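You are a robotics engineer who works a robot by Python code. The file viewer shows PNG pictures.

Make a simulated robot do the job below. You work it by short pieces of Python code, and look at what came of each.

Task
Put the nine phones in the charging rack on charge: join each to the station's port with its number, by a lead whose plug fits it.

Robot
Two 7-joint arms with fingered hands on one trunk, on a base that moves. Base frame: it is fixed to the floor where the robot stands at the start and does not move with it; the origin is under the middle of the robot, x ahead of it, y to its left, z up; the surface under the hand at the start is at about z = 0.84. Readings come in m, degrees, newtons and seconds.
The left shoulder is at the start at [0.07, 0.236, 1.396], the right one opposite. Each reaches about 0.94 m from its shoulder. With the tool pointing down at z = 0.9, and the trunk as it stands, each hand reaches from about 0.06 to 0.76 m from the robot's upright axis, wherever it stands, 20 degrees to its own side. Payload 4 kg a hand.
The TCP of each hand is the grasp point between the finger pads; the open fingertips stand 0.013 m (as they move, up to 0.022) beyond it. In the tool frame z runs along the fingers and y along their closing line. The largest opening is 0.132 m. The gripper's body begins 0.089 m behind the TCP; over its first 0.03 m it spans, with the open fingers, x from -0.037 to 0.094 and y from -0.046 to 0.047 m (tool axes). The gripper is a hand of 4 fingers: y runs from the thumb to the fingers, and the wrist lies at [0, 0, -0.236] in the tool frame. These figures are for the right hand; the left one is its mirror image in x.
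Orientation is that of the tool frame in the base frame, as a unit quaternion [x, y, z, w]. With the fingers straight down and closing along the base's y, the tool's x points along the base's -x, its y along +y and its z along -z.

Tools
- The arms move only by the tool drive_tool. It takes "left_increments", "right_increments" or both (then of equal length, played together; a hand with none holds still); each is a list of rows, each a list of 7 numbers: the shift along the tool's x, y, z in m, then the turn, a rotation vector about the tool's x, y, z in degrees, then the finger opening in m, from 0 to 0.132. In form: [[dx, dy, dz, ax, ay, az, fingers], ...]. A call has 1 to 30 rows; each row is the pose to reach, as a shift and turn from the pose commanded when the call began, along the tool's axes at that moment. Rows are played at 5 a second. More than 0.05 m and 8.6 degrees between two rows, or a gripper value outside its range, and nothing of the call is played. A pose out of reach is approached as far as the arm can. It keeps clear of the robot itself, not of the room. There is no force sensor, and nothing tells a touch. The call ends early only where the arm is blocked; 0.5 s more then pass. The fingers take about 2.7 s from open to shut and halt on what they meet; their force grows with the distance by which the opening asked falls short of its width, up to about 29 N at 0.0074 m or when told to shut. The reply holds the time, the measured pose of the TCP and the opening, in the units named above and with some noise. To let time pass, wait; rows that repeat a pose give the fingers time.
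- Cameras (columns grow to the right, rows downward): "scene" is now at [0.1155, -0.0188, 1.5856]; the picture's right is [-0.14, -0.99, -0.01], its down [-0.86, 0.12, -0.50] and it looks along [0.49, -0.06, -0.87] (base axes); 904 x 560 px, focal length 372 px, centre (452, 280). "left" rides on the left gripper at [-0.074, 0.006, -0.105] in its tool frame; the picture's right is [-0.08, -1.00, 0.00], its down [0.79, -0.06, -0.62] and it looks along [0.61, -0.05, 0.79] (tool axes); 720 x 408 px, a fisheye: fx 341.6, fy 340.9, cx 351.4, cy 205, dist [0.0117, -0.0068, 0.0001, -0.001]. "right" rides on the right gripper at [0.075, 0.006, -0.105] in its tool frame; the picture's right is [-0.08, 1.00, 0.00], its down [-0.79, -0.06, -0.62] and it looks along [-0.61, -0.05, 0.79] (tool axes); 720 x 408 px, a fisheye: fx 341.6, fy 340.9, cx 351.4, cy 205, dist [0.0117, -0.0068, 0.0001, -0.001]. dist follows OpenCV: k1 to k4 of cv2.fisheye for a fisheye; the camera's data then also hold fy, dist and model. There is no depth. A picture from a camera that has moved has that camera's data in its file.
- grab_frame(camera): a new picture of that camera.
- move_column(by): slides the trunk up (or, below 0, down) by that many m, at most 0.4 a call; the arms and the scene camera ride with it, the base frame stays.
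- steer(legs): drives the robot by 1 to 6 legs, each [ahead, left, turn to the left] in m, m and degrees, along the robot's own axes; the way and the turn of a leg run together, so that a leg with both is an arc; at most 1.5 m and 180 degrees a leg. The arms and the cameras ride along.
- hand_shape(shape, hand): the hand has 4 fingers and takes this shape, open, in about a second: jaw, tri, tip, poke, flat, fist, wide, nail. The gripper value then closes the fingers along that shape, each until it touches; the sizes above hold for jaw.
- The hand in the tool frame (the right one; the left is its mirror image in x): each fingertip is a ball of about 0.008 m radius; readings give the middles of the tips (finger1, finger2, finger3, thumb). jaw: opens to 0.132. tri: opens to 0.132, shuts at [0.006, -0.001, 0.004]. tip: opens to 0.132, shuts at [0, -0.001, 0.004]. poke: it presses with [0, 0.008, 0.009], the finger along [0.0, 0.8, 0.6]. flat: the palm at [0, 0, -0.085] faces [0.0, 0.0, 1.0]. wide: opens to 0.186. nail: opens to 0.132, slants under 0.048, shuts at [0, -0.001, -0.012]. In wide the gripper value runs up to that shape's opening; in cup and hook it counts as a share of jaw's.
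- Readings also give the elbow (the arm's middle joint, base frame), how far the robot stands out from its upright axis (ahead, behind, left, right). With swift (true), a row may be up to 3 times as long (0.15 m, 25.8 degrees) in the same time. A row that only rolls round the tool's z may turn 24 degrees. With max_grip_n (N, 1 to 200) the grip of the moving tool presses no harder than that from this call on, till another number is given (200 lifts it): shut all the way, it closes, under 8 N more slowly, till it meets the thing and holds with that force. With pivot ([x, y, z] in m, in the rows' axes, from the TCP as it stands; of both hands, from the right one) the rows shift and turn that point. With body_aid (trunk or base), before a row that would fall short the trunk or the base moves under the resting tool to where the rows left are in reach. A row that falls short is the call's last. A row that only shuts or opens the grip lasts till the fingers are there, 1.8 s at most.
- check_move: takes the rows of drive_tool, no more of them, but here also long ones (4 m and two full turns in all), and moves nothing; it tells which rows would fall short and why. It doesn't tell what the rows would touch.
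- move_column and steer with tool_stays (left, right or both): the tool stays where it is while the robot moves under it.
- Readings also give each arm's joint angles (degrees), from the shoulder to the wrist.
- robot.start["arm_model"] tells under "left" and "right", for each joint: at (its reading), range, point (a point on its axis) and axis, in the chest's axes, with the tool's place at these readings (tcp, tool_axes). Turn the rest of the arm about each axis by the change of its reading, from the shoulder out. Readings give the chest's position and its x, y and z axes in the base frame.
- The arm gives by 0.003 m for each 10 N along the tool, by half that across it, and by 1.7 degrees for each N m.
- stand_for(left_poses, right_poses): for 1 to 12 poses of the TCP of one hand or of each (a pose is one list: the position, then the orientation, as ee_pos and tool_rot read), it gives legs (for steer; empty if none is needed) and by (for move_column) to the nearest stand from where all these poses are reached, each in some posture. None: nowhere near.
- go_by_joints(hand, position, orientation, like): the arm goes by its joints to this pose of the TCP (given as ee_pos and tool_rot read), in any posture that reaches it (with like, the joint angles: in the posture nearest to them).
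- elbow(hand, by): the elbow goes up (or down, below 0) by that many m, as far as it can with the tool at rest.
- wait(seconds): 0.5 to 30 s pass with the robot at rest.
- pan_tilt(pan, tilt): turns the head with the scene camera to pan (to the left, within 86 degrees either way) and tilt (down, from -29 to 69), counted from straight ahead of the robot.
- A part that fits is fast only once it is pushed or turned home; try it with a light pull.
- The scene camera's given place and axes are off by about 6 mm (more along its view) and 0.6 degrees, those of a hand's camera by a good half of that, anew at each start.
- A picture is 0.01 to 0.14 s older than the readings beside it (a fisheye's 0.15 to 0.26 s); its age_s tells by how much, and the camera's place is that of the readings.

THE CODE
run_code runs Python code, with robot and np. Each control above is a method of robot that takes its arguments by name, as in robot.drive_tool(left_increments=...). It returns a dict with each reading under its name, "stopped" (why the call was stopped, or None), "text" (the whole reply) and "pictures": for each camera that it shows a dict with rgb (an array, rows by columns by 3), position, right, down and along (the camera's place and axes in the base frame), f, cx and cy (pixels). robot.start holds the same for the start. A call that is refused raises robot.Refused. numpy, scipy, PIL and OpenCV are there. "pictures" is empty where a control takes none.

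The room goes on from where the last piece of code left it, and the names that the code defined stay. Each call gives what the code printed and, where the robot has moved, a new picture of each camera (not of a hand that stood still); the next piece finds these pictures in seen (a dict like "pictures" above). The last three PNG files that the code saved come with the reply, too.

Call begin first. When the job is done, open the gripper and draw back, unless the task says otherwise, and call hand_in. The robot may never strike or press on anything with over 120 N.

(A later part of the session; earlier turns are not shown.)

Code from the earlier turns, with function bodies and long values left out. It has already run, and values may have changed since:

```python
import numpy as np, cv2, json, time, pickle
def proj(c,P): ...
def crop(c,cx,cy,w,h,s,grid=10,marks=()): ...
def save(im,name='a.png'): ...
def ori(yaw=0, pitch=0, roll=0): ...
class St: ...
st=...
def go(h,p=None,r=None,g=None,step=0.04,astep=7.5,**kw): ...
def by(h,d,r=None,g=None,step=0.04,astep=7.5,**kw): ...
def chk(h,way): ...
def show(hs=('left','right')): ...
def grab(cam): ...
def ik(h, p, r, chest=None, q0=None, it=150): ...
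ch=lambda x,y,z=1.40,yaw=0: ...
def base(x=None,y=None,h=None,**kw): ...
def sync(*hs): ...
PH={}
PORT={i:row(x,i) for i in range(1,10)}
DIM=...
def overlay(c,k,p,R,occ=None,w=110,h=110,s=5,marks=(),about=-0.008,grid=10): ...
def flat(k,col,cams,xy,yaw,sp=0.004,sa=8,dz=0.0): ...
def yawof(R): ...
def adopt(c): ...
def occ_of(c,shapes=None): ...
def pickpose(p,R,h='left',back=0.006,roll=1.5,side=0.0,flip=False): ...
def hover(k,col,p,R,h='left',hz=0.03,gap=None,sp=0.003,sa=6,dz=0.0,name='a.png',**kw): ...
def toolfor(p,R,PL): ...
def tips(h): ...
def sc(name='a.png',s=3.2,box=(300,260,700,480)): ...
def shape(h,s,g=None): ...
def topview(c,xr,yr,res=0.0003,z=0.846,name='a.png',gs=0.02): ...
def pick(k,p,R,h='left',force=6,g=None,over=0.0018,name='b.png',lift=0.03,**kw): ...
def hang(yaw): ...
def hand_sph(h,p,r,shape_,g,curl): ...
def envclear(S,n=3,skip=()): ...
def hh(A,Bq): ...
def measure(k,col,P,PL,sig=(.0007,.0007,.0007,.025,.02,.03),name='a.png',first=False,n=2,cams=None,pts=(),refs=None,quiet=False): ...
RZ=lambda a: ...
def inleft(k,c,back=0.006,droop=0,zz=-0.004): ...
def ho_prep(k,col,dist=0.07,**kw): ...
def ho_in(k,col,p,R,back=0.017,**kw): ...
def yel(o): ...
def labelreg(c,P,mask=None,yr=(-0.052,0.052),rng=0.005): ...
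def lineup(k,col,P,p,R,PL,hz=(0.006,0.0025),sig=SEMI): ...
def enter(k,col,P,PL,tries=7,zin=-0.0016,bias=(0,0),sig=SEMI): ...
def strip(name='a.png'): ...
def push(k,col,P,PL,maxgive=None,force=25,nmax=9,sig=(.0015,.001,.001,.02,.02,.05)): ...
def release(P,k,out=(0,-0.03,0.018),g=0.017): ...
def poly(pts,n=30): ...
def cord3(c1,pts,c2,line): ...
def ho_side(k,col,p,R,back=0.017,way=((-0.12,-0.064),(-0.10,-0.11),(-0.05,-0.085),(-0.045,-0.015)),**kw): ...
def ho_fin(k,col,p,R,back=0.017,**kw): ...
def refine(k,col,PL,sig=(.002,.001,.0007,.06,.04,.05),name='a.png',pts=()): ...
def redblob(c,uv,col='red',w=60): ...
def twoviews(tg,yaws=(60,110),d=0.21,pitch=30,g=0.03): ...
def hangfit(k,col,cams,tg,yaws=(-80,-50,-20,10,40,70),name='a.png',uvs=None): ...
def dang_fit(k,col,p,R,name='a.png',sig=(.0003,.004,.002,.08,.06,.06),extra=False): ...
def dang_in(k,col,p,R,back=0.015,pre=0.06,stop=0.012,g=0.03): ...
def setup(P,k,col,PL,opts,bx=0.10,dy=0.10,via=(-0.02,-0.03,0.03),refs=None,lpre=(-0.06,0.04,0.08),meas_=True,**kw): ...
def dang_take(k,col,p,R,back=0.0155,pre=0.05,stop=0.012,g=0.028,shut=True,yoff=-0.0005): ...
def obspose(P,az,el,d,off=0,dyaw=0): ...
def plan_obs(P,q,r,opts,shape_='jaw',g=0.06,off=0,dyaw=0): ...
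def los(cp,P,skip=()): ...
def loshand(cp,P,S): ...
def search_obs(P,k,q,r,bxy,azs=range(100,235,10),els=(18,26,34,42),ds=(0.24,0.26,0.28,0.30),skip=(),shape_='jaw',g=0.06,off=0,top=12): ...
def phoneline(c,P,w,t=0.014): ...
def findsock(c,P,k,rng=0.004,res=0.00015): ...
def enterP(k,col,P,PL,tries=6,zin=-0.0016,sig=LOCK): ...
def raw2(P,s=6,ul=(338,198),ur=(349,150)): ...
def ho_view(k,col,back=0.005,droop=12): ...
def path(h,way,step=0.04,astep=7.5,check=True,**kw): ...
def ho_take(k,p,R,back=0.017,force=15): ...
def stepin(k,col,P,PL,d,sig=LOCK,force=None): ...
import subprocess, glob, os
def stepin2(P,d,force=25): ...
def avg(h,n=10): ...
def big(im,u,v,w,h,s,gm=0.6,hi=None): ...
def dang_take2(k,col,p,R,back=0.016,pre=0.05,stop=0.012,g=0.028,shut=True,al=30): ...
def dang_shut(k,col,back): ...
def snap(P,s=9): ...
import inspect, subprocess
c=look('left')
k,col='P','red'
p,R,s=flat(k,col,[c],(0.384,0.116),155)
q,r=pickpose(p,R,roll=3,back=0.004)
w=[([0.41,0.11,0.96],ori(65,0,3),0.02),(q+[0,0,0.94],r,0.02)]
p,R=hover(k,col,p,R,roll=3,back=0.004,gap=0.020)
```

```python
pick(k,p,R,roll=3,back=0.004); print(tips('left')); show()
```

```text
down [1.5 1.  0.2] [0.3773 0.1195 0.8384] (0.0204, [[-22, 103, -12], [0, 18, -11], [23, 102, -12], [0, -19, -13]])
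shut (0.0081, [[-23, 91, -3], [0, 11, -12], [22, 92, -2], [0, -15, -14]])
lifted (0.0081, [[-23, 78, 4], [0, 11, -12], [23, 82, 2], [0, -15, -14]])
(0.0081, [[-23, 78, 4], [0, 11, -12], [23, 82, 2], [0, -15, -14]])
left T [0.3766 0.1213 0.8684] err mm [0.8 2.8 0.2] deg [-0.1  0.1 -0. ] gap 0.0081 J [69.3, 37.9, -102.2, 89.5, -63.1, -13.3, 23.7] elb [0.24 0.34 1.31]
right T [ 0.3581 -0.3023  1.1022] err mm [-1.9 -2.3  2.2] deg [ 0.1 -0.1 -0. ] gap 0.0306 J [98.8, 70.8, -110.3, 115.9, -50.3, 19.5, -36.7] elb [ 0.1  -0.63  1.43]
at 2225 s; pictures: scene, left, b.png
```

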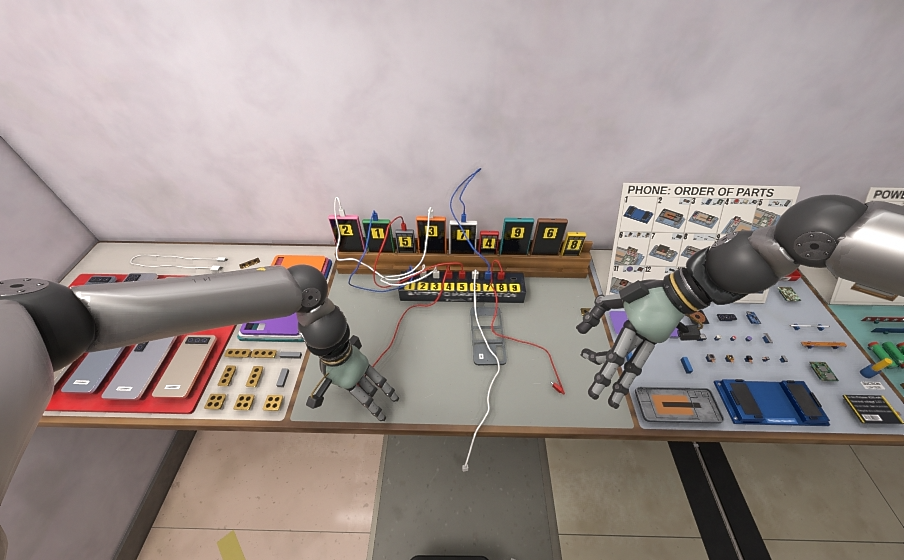

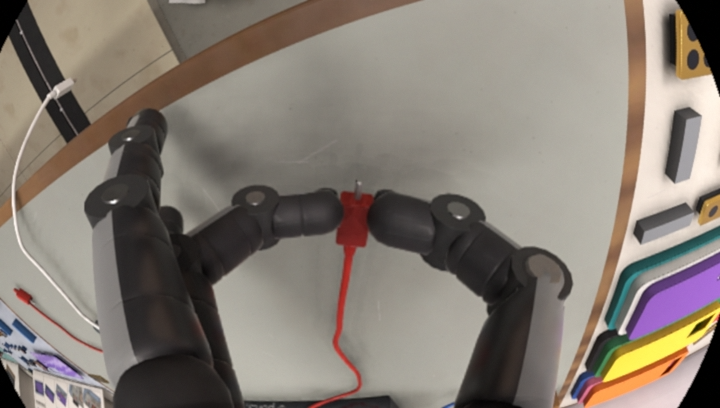

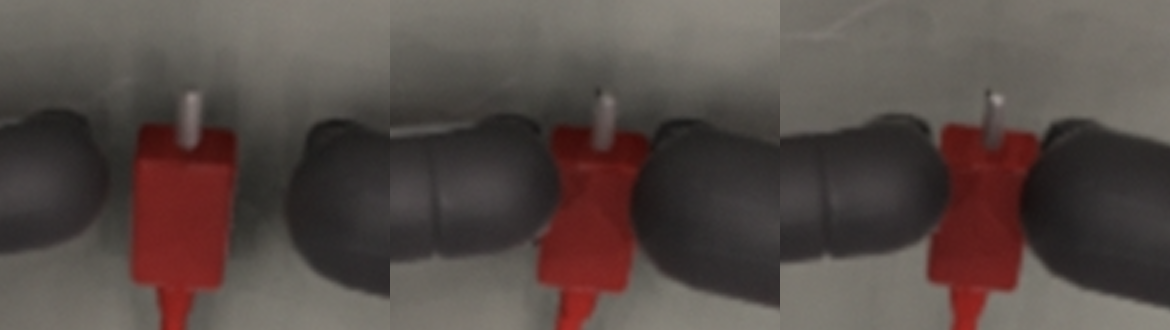

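```python
print(PORT[4],PH[4])
sync('left')
path('left',[([0.40,0.10,0.96],ori(140,0,2),None),([0.45,0.05,1.04],ori(90,0,1),None),([0.50,0.0,1.08],ori(38,0),None)],step=0.025,astep=6)
sync(); go('right',[0.38,-0.30,1.12],ori(85,35))
print(base(-0.02,-0.05,0,tool_stays='both')); sync()
c=look('left'); sc('b.png'); show()
```

```text
[ 0.688  -0.0758  0.888 ] [ 0.7639 -0.1826  0.9776]
[-0.0199 -0.0445 -0.3   ]
left T [ 0.5004 -0.0011  1.081 ] err mm [-0.4 -0.2  0.2] deg [-0.2  0.   0. ] gap 0.0082 J [102.6, 14.6, -113.3, 95.1, -69.0, 10.2, -62.1] elb [0.39 0.25 1.49]
right T [ 0.3807 -0.2985  1.1197] err mm [-0.4 -0.2  0.1] deg [-0. -0. -0.] gap 0.0306 J [94.3, 83.6, -103.0, 126.2, -56.1, 18.5, -39.7] elb [ 0.11 -0.63  1.43]
at 2234 s; pictures: scene, right, left, b.png
```

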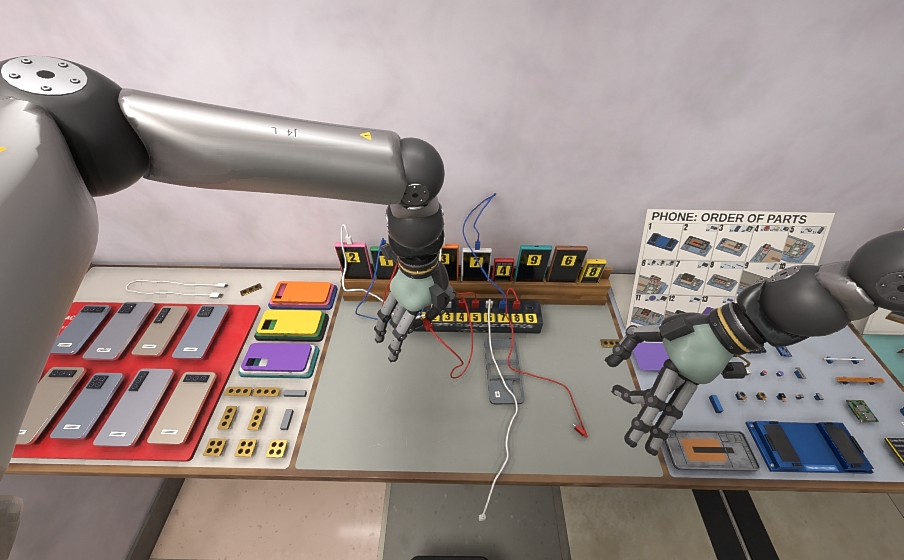

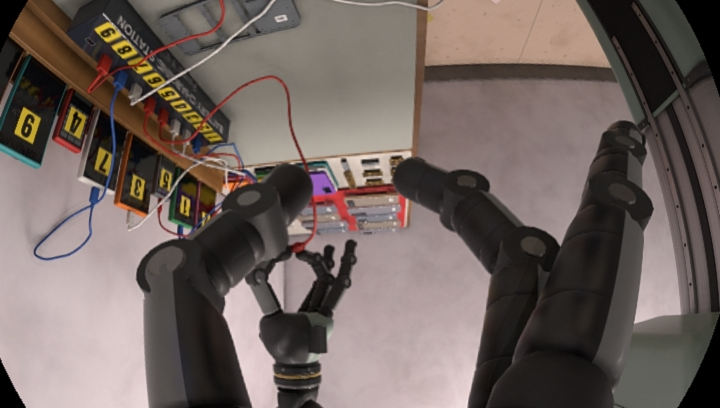

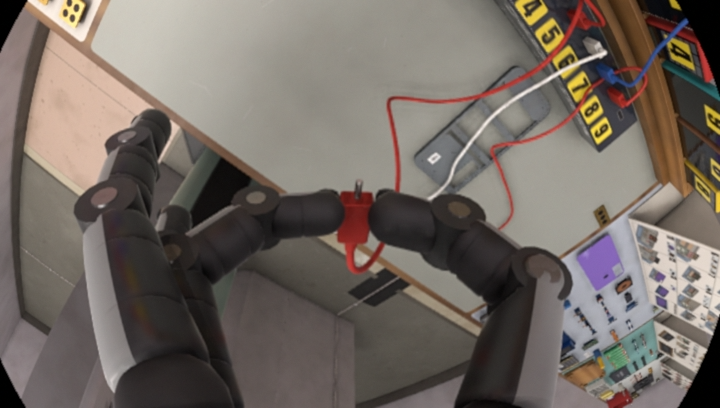

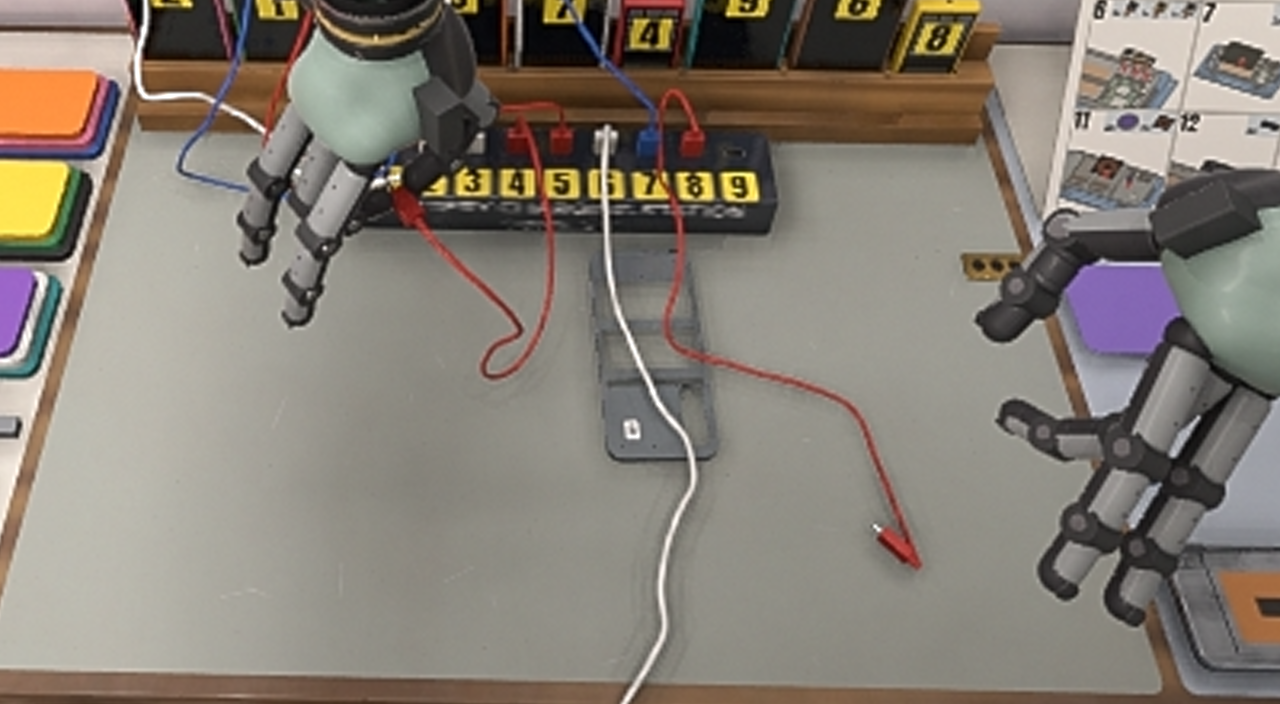

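```python
p,R=ho_view(k,col,back=0.005); show()
```

```text
plug [0.5035 0.0003 1.0874] [37.7 -8.4 -2.1] sc 1.65 in left [-4.1 -0.9 -6.8] right pinch in plug [-75.2 -79.6  -4.1]
left T [ 0.5005 -0.0011  1.081 ] err mm [-0.4 -0.2  0.2] deg [-0.1  0.1  0. ] gap 0.0077 J [102.7, 14.6, -113.3, 95.2, -69.0, 10.2, -62.0] elb [0.39 0.25 1.49]
right T [ 0.4917 -0.1119  1.0745] err mm [-0.1  0.8  0.2] deg [ 0.2  0.1 -0.3] gap 0.0364 J [55.2, 49.4, -116.2, 92.9, 46.8, 31.1, -118.1] elb [ 0.24 -0.53  1.28]
at 2241 s; pictures: scene, right, a.png
```

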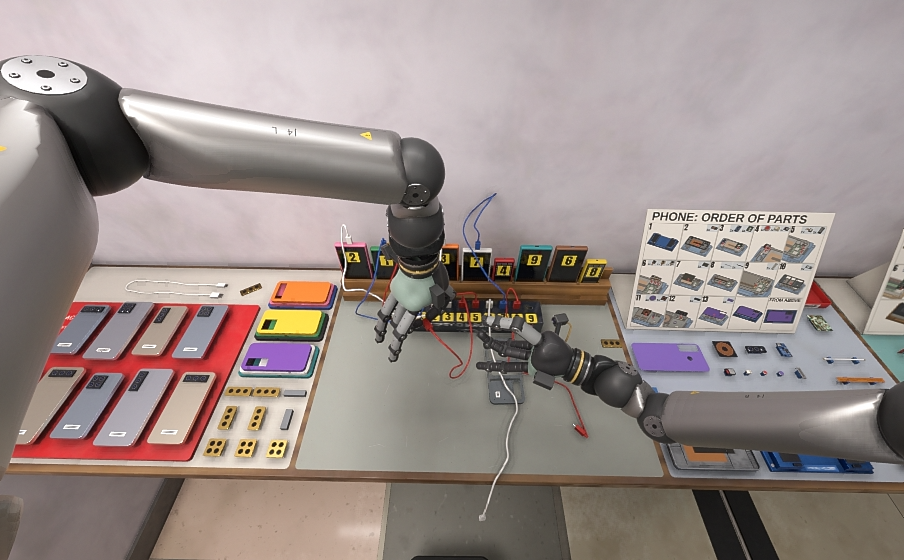

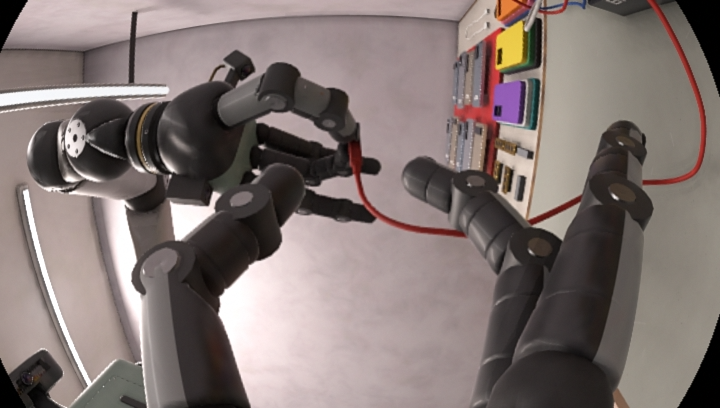

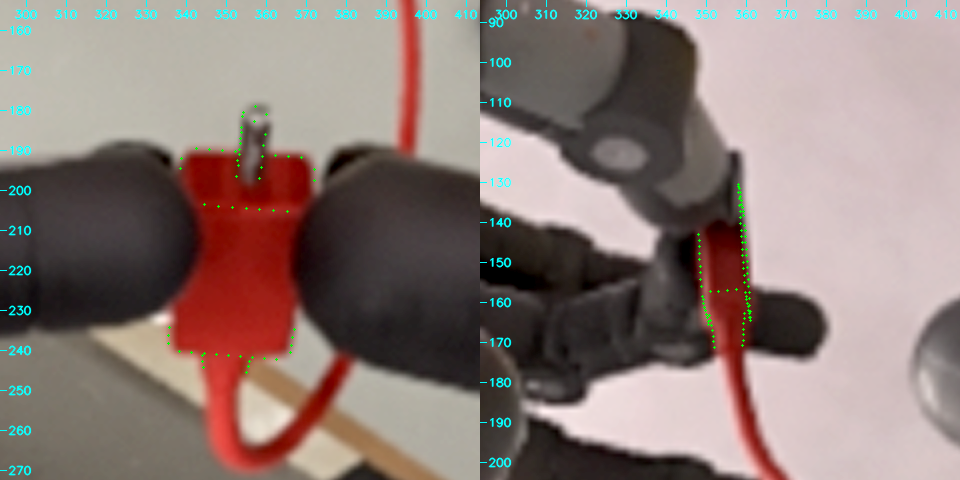

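```python
b=0.017
p,R=ho_side(k,col,p,R,back=b,way=((-0.05,-0.075),(-0.035,-0.022))); show()
```

```text
plug [0.5039 0.0005 1.0876] [ 37.9  -9.1 -10.4] sc 1.58 in left [-4.5 -1.2 -7.1] right pinch in plug [-36.4 -22.5  -3.7]
left T [ 0.5005 -0.0009  1.0809] err mm [-0.3  0.   0.1] deg [-0.1  0.1  0. ] gap 0.0064 J [102.7, 14.6, -113.3, 95.2, -69.0, 10.2, -62.0] elb [0.39 0.25 1.49]
right T [ 0.4883 -0.0446  1.0819] err mm [ 0.6 -2.1 -1. ] deg [-0.1  0.3  0. ] gap 0.0287 J [57.4, 43.2, -117.6, 96.2, 44.4, 22.1, -123.7] elb [ 0.27 -0.5   1.26]
at 2243 s; pictures: scene, right, a.png
```

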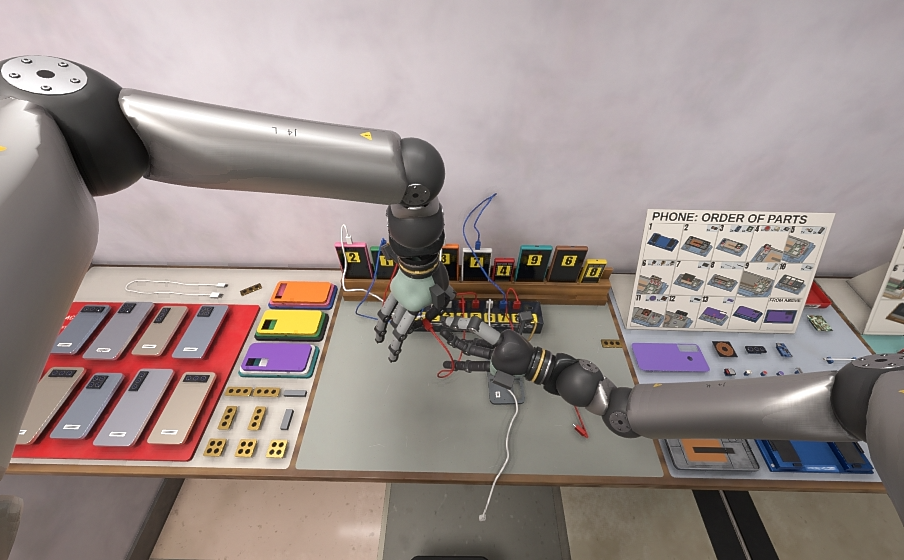

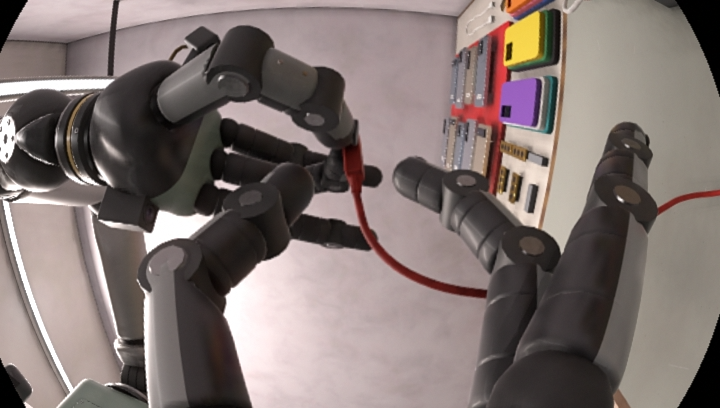

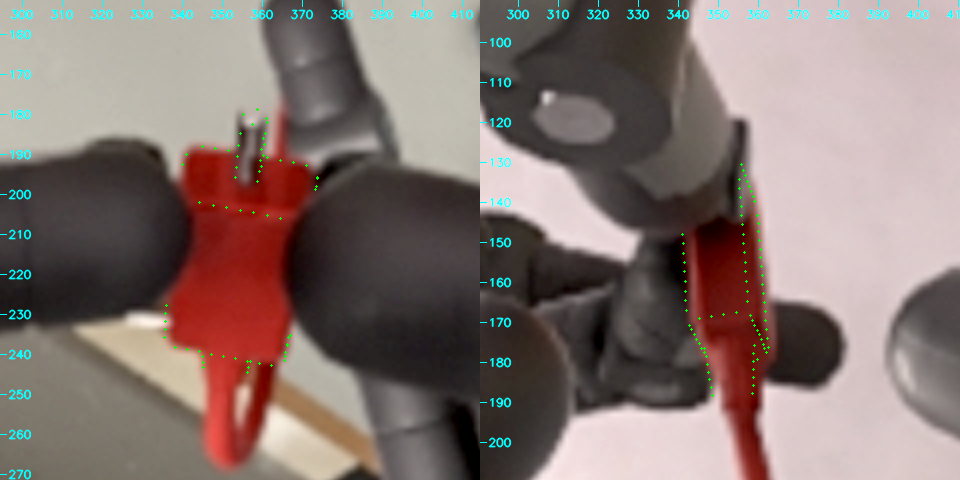

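```python
p,R=ho_fin(k,col,p,R,back=b); show(); print(tips('left'))
```

```text
plug [0.5037 0.0003 1.0867] [37.8 -8.9 -7.9] sc 1.40 in left [-4.1 -1.3 -6.1] right pinch in plug [-17.4   0.5   1.3]
left T [ 0.5005 -0.0008  1.081 ] err mm [-0.3  0.1  0.2] deg [-0.1  0.1  0. ] gap 0.0073 J [102.7, 14.6, -113.3, 95.2, -69.0, 10.2, -61.9] elb [0.39 0.25 1.49]
right T [ 0.4874 -0.0135  1.0847] err mm [-1.5  0.5 -0.2] deg [-0.3 -0.   0.1] gap 0.0275 J [60.6, 40.9, -119.0, 99.5, 40.9, 14.9, -132.9] elb [ 0.28 -0.49  1.27]
(0.0073, [[-23, 78, 3], [0, 11, -11], [23, 78, 4], [0, -14, -13]])
at 2245 s; pictures: scene, right, a.png
```

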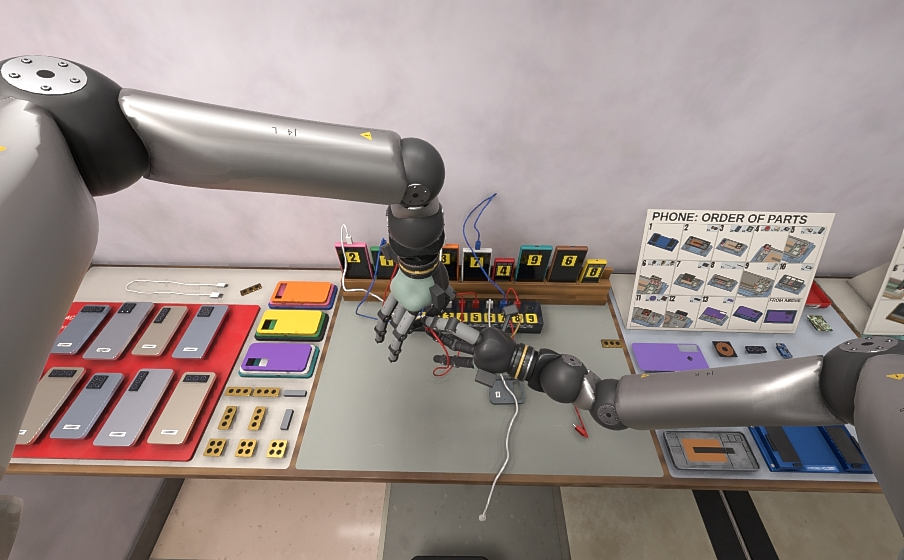

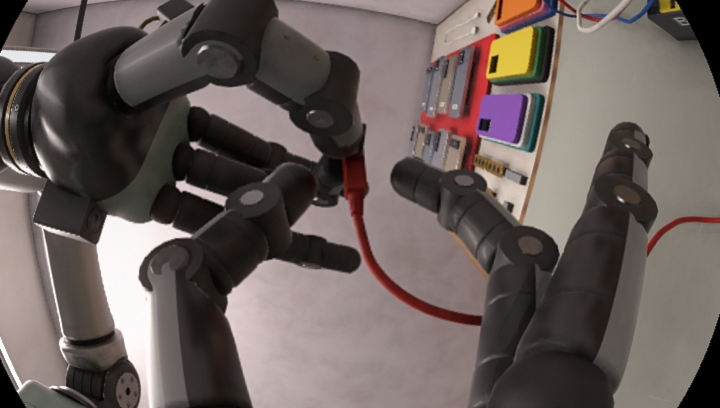

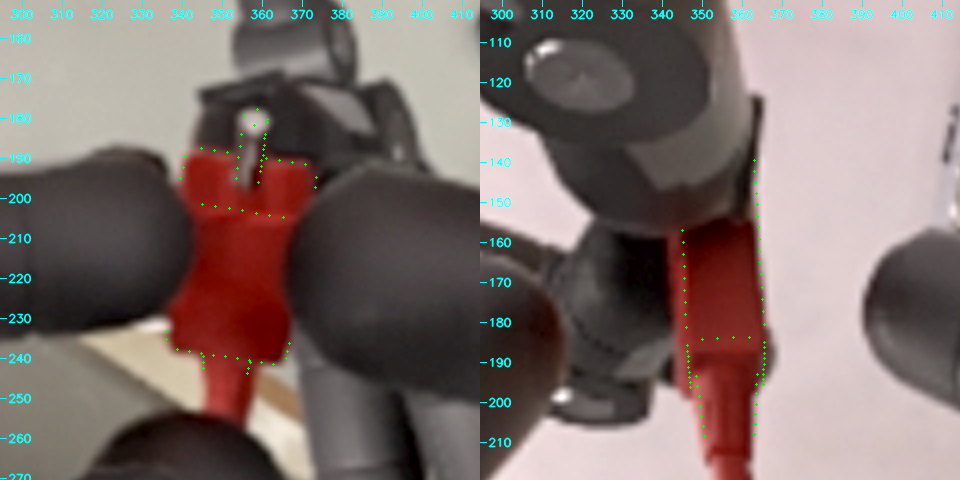

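```python
PL=ho_take(k,p,R,back=b)
if PL is not None: PL=refine(k,col,PL,sig=(.002,.001,.001,.1,.05,.02))
show()
```

```text
(0.0114, [[22, 80, 3], [1, 8, 4], [-22, 84, 1], [0, -12, 2]])
sc 1.14 pinch/plug [-14.7   0.9  -1. ] turn [ 0.5  2.8 -0.3] axis in tool [0.51 0.02 0.86]
left T [0.5347 0.0612 1.1298] err mm [ 0.8 -1.2 -0.9] deg [ 0.   0.  -0.1] gap 0.0333 J [108.3, 21.8, -113.7, 93.8, -72.2, 15.5, -71.0] elb [0.37 0.29 1.52]
right T [ 0.4905 -0.0144  1.0842] err mm [ 0.6 -0.3  0.5] deg [-0.3 -0.   0.1] gap 0.0114 J [60.6, 40.9, -118.9, 99.1, 40.9, 15.1, -132.8] elb [ 0.28 -0.49  1.27]
at 2252 s; pictures: scene, right, left, a.png
```

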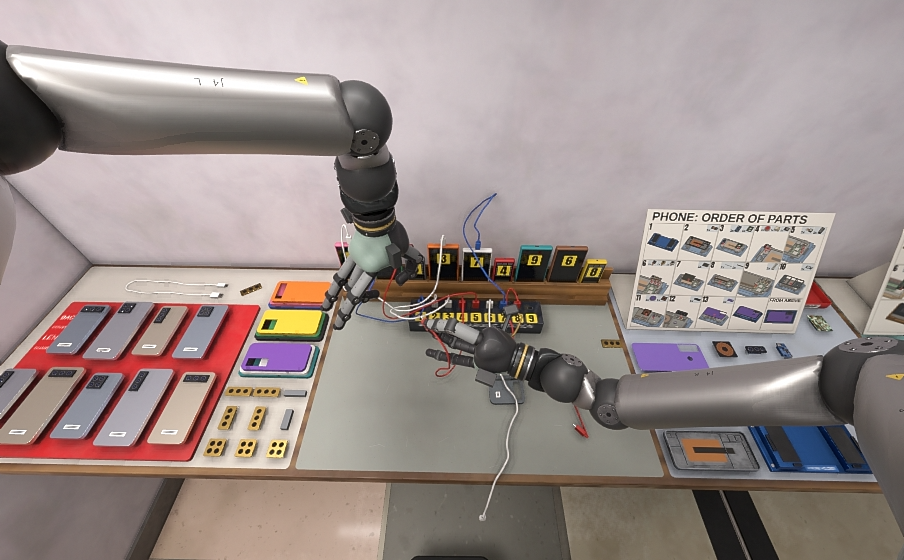

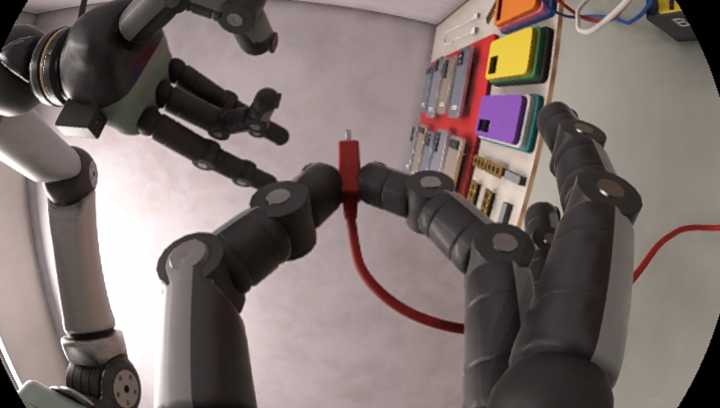

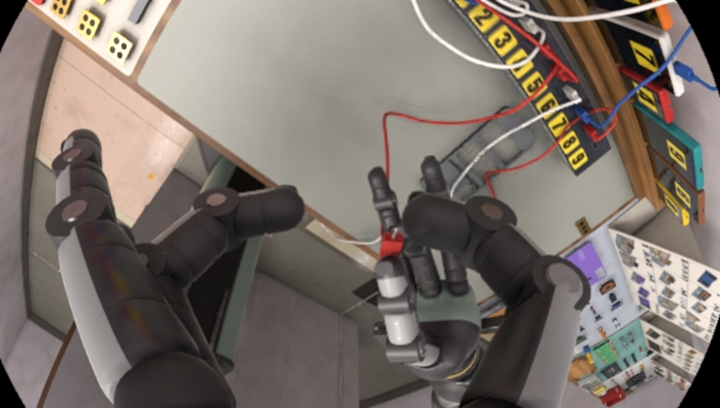

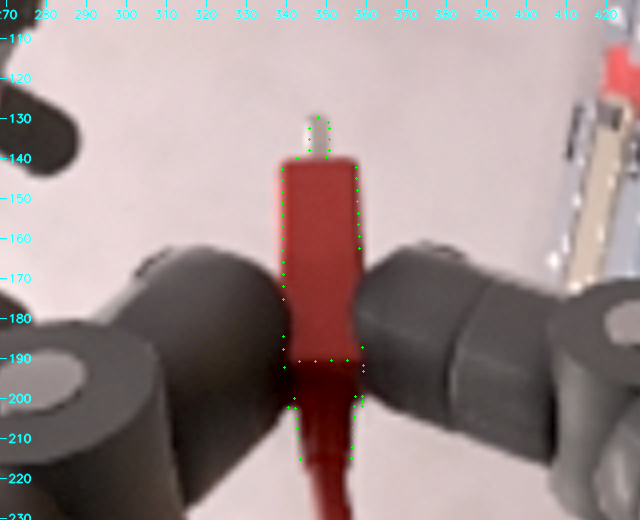

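```python
P=PH[4]
for yw in (-15,-25,-35,-45):
    Rt=hang(yw); q,r=toolfor(P+[0,0,DIM[k]['l']+0.015],Rt,PL)
    print(yw,np.round(q,3),envclear(hand_sph('right',q-[0,0,0.015+DIM[k]['l']],r,'tip',0.003,1),3,('ph4',)),envclear(hand_sph('right',q-[0,0,0.015+DIM[k]['l']],r,'tip',0.016,None),2,('ph4',)),ik('right',q,r,ch(0.14,P[1]+0.07,1.4),it=60)[1:])
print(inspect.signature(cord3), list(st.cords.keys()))
import re
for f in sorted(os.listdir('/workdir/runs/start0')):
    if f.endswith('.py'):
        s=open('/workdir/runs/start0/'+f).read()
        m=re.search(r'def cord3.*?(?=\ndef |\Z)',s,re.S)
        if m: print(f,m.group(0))
c=sc('a.png',s=5,box=(420,170,620,330))
```

```text
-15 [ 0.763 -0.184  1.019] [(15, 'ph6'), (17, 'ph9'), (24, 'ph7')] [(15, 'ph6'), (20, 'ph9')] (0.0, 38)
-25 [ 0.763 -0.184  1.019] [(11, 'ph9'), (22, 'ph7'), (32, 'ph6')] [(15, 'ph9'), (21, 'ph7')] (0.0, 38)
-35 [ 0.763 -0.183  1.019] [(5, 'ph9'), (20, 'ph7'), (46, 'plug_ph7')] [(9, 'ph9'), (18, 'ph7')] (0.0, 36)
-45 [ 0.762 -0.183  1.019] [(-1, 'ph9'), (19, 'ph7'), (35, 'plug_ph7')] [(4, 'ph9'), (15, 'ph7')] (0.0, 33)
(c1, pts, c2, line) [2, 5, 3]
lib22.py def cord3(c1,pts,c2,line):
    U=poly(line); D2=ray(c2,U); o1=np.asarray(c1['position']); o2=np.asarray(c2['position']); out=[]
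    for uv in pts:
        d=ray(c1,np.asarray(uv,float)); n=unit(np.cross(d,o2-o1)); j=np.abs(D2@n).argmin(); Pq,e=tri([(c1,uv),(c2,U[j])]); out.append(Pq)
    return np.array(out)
at 2252 s; pictures: a.png
```

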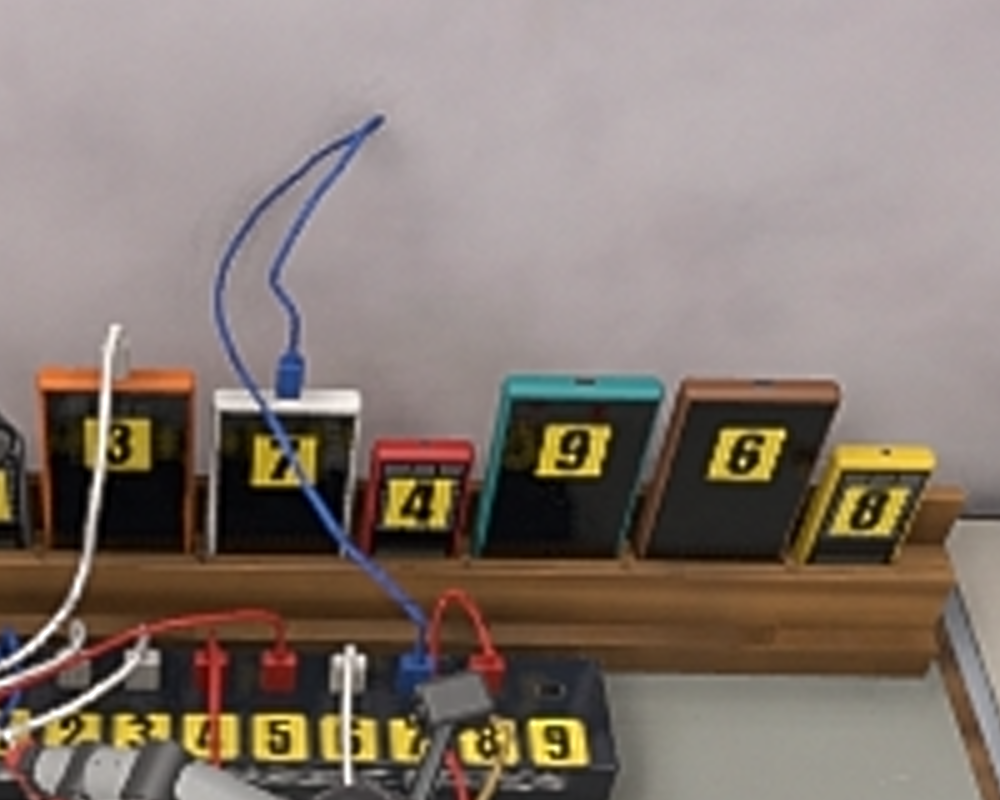

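```python
st.Rt=hang(-22); q,r=toolfor(P+[0,0,DIM[k]['l']+0.015],st.Rt,PL)
search_obs(P,k,q,r,(0.14,P[1]+0.07),azs=range(140,200,10),els=(28,34,40),skip=('ph4',))
pl,rl=obspose(P+[0,0,0.012],162,32,0.275); print(pl)
sync('left'); by('left',[0,0.03,0.05]); 
go('left',pl+[-0.09,0.07,0.09],rl,step=0.03); shape('left','jaw',0.06)
cL=look('left'); cS=grab('scene'); show()
```

```text
az el d hands env los_hand los_env cord los_cord sin ik
(140, 34, 0.28, 26, 56, 3, 23, 52, 95, np.float64(0.95), (0.0, 24))
(170, 28, 0.28, 31, 107, 5, 34, 99, 104, np.float64(0.98), (0.0, 19))
(170, 34, 0.28, 29, 104, 3, 34, 109, 109, np.float64(0.98), (0.0, 20))
(180, 34, 0.28, 24, 98, 3, 34, 119, 115, np.float64(0.92), (0.0, 18))
[ 0.6443 -0.1374  1.062 ]
left T [ 0.5501 -0.0671  1.1526] err mm [-4.2  0.3  0.6] deg [0.  0.1 0. ] gap 0.0606 J [102.6, 13.4, -101.5, 98.2, -72.0, -7.6, 67.1] elb [0.39 0.24 1.5 ]
right T [ 0.49   -0.0146  1.0832] err mm [ 0.1 -0.5 -0.5] deg [-0.3 -0.   0.1] gap 0.0114 J [60.5, 40.9, -118.9, 99.1, 40.9, 15.1, -132.8] elb [ 0.29 -0.49  1.28]
at 2261 s; pictures: scene, left
```

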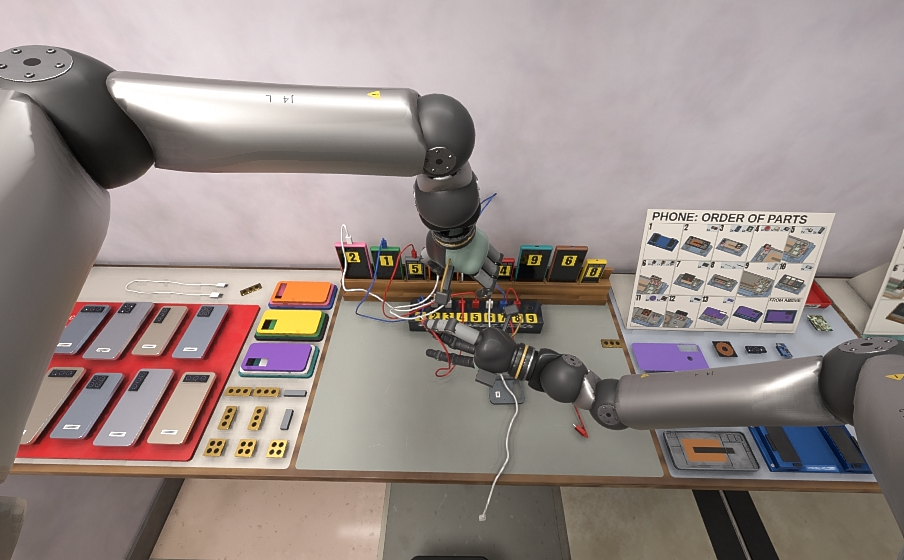

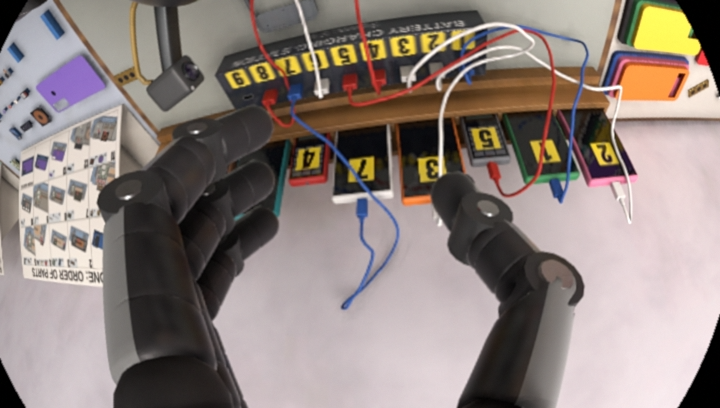

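```python
sync('left'); by('left',[0.0,0.02,0.06]); go('left',[0.60,0.12,1.22],ori(125,-22),step=0.03)
cL2=look('left')
save(np.hstack([crop(cL,350,200,200,260,3,20),crop(cL2,*proj(cL2,np.array([0.76,-0.13,1.04])),200,260,3,20)]),'a.png'); show()
```

```text
left T [0.6009 0.1238 1.2213] err mm [0.9 3.8 1.3] deg [0.1 0.  0.2] gap 0.0605 J [114.7, 42.8, -111.4, 96.8, -60.6, 17.0, 3.9] elb [0.31 0.4  1.53]
right T [ 0.4894 -0.0135  1.0823] err mm [-0.4  0.6 -1.4] deg [-0.4  0.   0. ] gap 0.0114 J [60.4, 40.8, -118.9, 98.9, 41.0, 15.2, -132.7] elb [ 0.28 -0.49  1.27]
at 2264 s; pictures: scene, left, a.png
```

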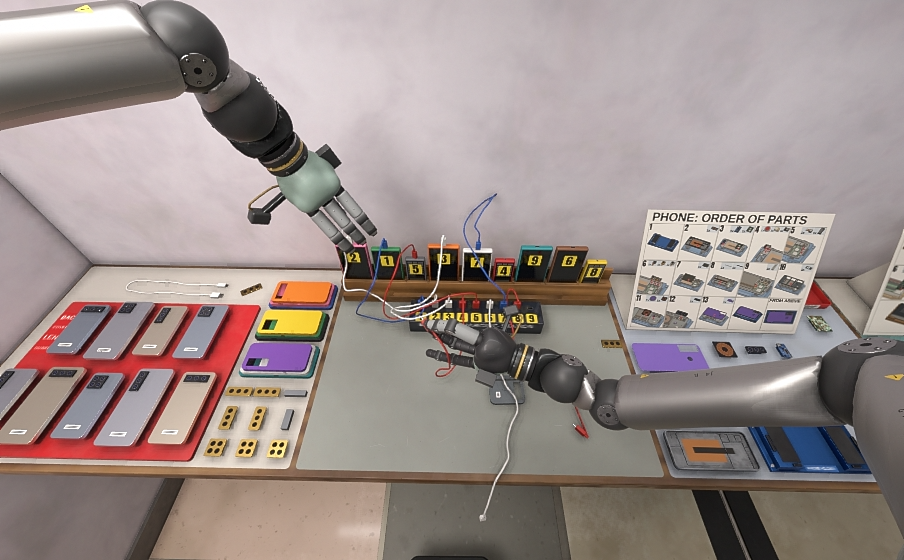

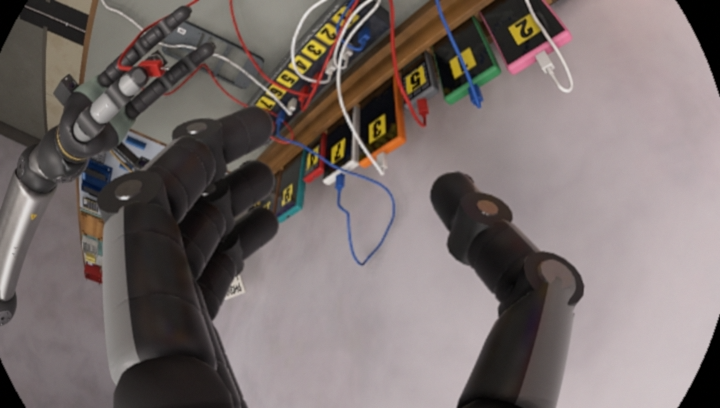

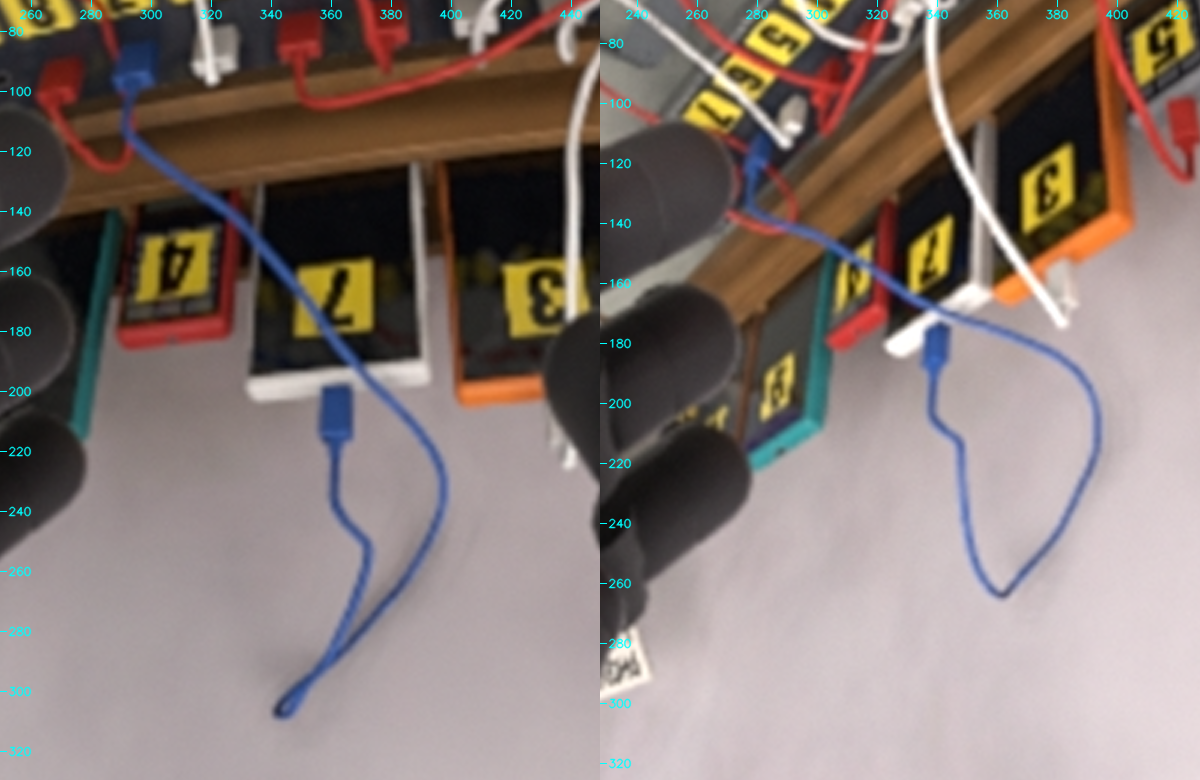

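```python
pts=[(420+x/5,170+y/5) for x,y in [(425,620),(350,550),(290,450),(240,370),(218,290),(250,215),(320,155),(380,120)]]
l2=[(278,135),(303,146),(325,162),(345,172),(380,183),(392,200),(391,225),(378,248),(362,264)]
X1=cord3(c,pts,cL2,l2); print(X1)
l1=[(292,115),(325,140),(350,168),(372,197),(397,228),(390,255),(370,282),(345,306)]
X2=cord3(cL,l1,cL2,l2); print(X2)
pts2=[(420+x/5,170+y/5) for x,y in [(295,320),(272,278),(310,210),(355,145)]]
X3=cord3(c,pts2,cL2,[(338,190),(338,203),(347,213),(348,235),(353,252),(362,264)]); print(X3)
st.cords[7]=np.vstack([poly([tuple(x) for x in X1],6),poly([tuple(x) for x in X3],6)])
C=(st.cords[7],np.full(len(st.cords[7]),0.002))
print('right',hh(hand_sph('right',q,r,'tip',0.003,1),C),hh(hand_sph('right',q-[0,0,0.02],r,'tip',0.016,None),C))
search_obs(P,k,q,r,(0.14,P[1]+0.07),azs=range(150,200,5),els=(26,30,34),skip=('ph4',))
```

```text
[[ 0.6979 -0.1786  0.9324]
 [ 0.7132 -0.1404  0.9663]
 [ 0.7455 -0.1114  1.002 ]
 [ 0.7834 -0.0882  1.0189]
 [ 0.8255 -0.0782  1.0333]
 [ 0.8475 -0.0938  1.0624]
 [ 0.85   -0.126   1.0961]
 [ 0.845  -0.1527  1.1165]]
[[ 0.6915 -0.178   0.9332]
 [ 0.7071 -0.1398  0.9673]
 [ 0.7287 -0.1162  0.9945]
 [ 0.7608 -0.0983  1.0141]
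 [ 0.8166 -0.0778  1.0266]
 [ 0.8466 -0.0914  1.0486]
 [ 0.8567 -0.1195  1.0796]
 [ 0.8411 -0.1477  1.1148]]
[[ 0.7707 -0.1119  1.0616]
 [ 0.7726 -0.1003  1.0851]
 [ 0.7925 -0.1173  1.1077]
 [ 0.8279 -0.1394  1.1177]]
right 45 31
az el d hands env los_hand los_env cord los_cord sin ik
(160, 26, 0.26, 16, 82, 3, 31, 72, 41, np.float64(1.0), (0.0, 24))
(165, 26, 0.28, 33, 107, 5, 33, 91, 44, np.float64(0.99), (0.0, 22))
(165, 30, 0.28, 33, 103, 4, 33, 98, 46, np.float64(0.99), (0.0, 22))
(165, 34, 0.28, 32, 98, 3, 33, 99, 48, np.float64(0.99), (0.0, 23))
(170, 26, 0.28, 31, 109, 5, 34, 95, 47, np.float64(0.98), (0.0, 20))
(170, 30, 0.28, 30, 106, 4, 34, 101, 48, np.float64(0.98), (0.0, 21))
(170, 34, 0.28, 29, 104, 3, 34, 103, 50, np.float64(0.98), (0.0, 22))
(175, 30, 0.28, 28, 103, 4, 35, 105, 51, np.float64(0.95), (0.0, 20))
(175, 34, 0.28, 26, 101, 3, 35, 107, 52, np.float64(0.95), (0.0, 21))
(180, 34, 0.28, 24, 98, 3, 34, 111, 54, np.float64(0.92), (0.0, 18))
at 2264 s; pictures: none, as the robot has not moved
```

```python
pl,rl=obspose(P+[0,0,0.012],166,30,0.275); sync()
go('right',[0.57,P[1],1.12],r,step=0.025,astep=6)
go('left',[0.58,0.04,1.20],rl,step=0.03)
print(base(0.14,P[1]+0.07,0,tool_stays='both')); sync()
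path('right',[(q+[-0.06,0,0.06],r,None),(q+[-0.005,0,0.03],r,None)],step=0.015)
sc('a.png',s=4,box=(350,170,650,400)); show()
```

```text
[ 0.1364 -0.1138  0.1   ]
left T [0.5773 0.0395 1.1996] err mm [ 0.1 -0.2  0. ] deg [-0.   0.1  0. ] gap 0.0605 J [117.6, 45.3, -104.9, 141.6, -74.8, -6.2, 81.7] elb [0.45 0.35 1.54]
right T [ 0.7588 -0.1849  1.0486] err mm [ 1.1 -1.3 -0.6] deg [ 0.1 -0.2  0.2] gap 0.0114 J [87.3, 35.1, -105.2, 88.0, -43.6, 6.9, -17.6] elb [ 0.5  -0.53  1.41]
at 2279 s; pictures: scene, right, left, a.png
```

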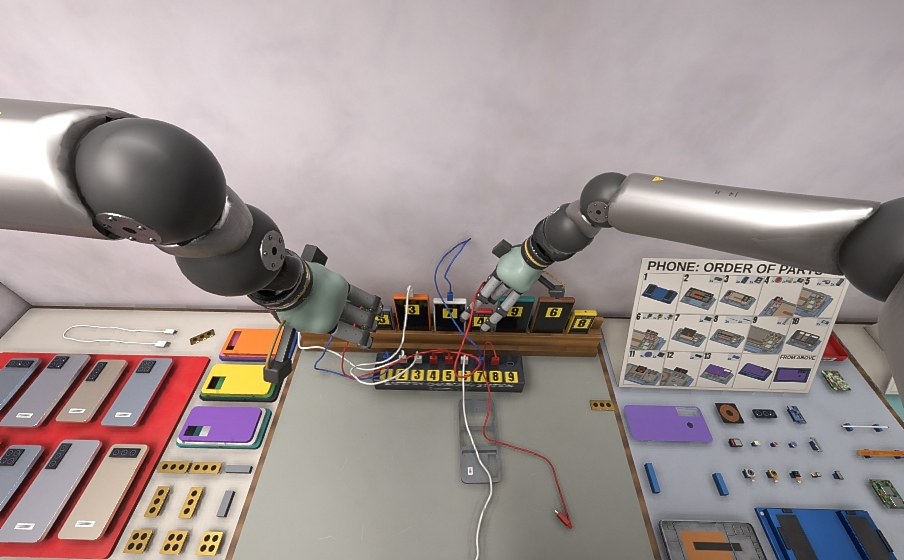

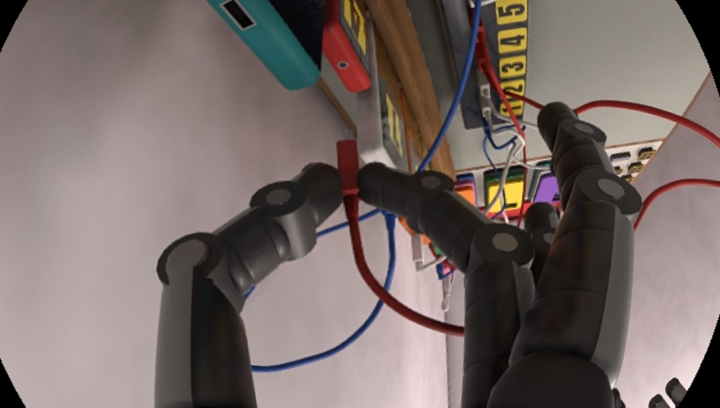

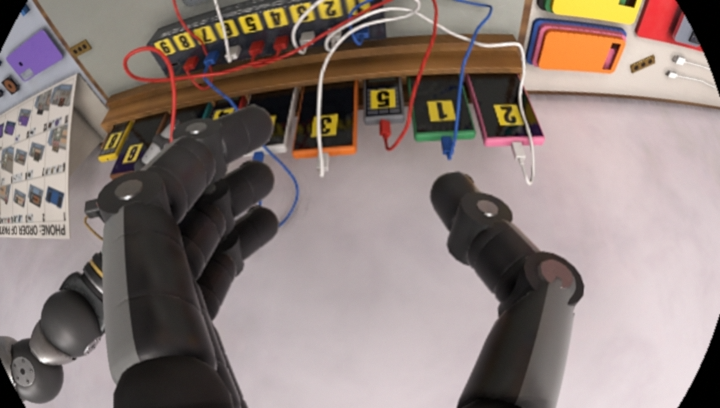

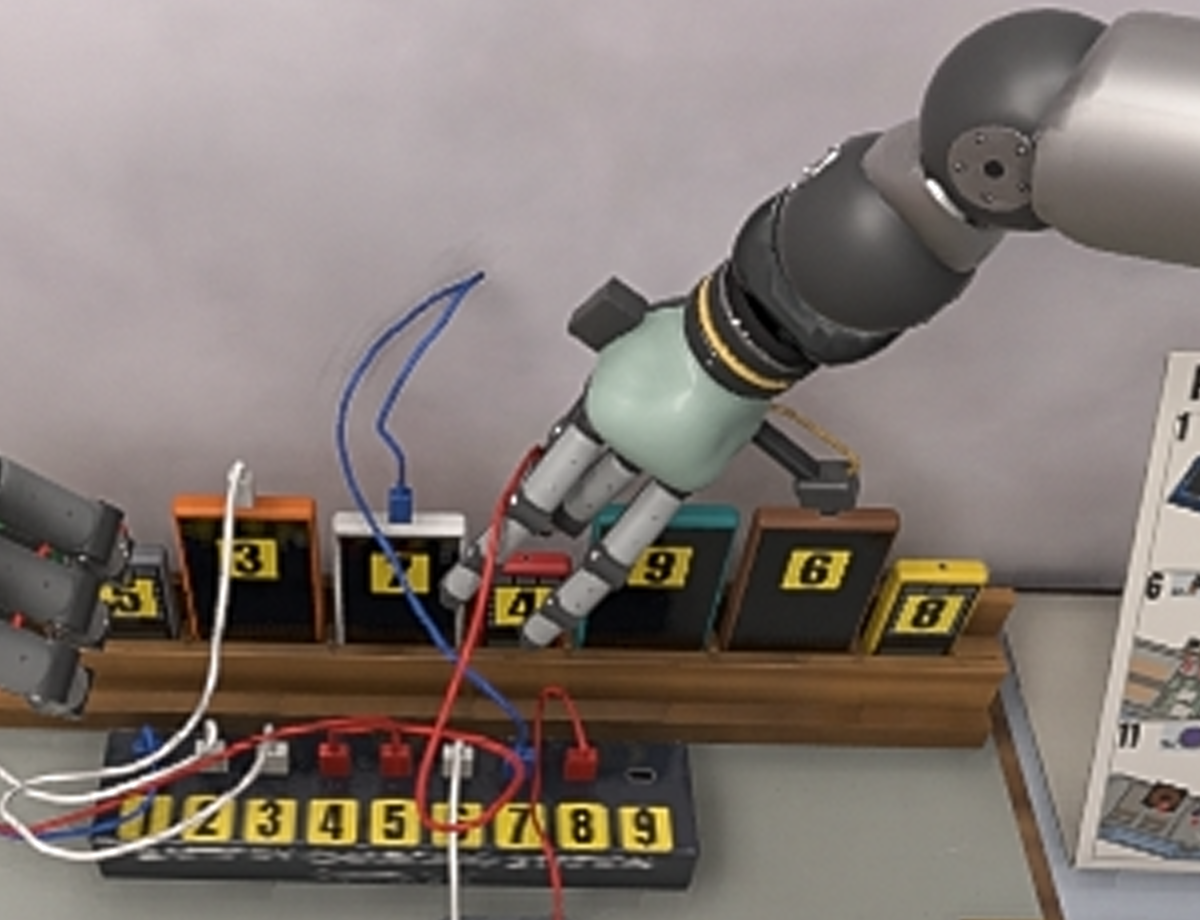

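```python
go('right',q,r,step=0.01)
path('left',[(pl+[-0.05,0.05,0.07],rl,None),(pl,rl,None)],step=0.02); adopt(look('right'))
p,R,PL=measure(k,col,P,PL,sig=(.0015,.002,.001,.12,.04,.08),first=True,n=4); show()
```

```text
l 0.39 [0. 0.] r 0.85 [-1.6 -5. ]  | sc 1.19 tip [ 3.4 -1.5 13.6] rot [ 7.3 -6.   5.4] pinch/plug [-14.3   2.5  -0.6] give [-0.3  0.9 -0.3]
left T [ 0.6391 -0.1454  1.0575] err mm [ 0.1 -0.1  0. ] deg [0.1 0.1 0.1] gap 0.0605 J [98.2, 7.7, -113.3, 107.6, -64.4, -20.9, 84.3] elb [0.55 0.14 1.47]
right T [ 0.7648 -0.1843  1.0199] err mm [-0.3  0.9 -0.3] deg [0.  0.1 0.1] gap 0.0114 J [85.4, 33.0, -108.6, 84.1, -39.2, 7.5, -18.9] elb [ 0.51 -0.51  1.4 ]
at 2285 s; pictures: scene, right, left, a.png
```

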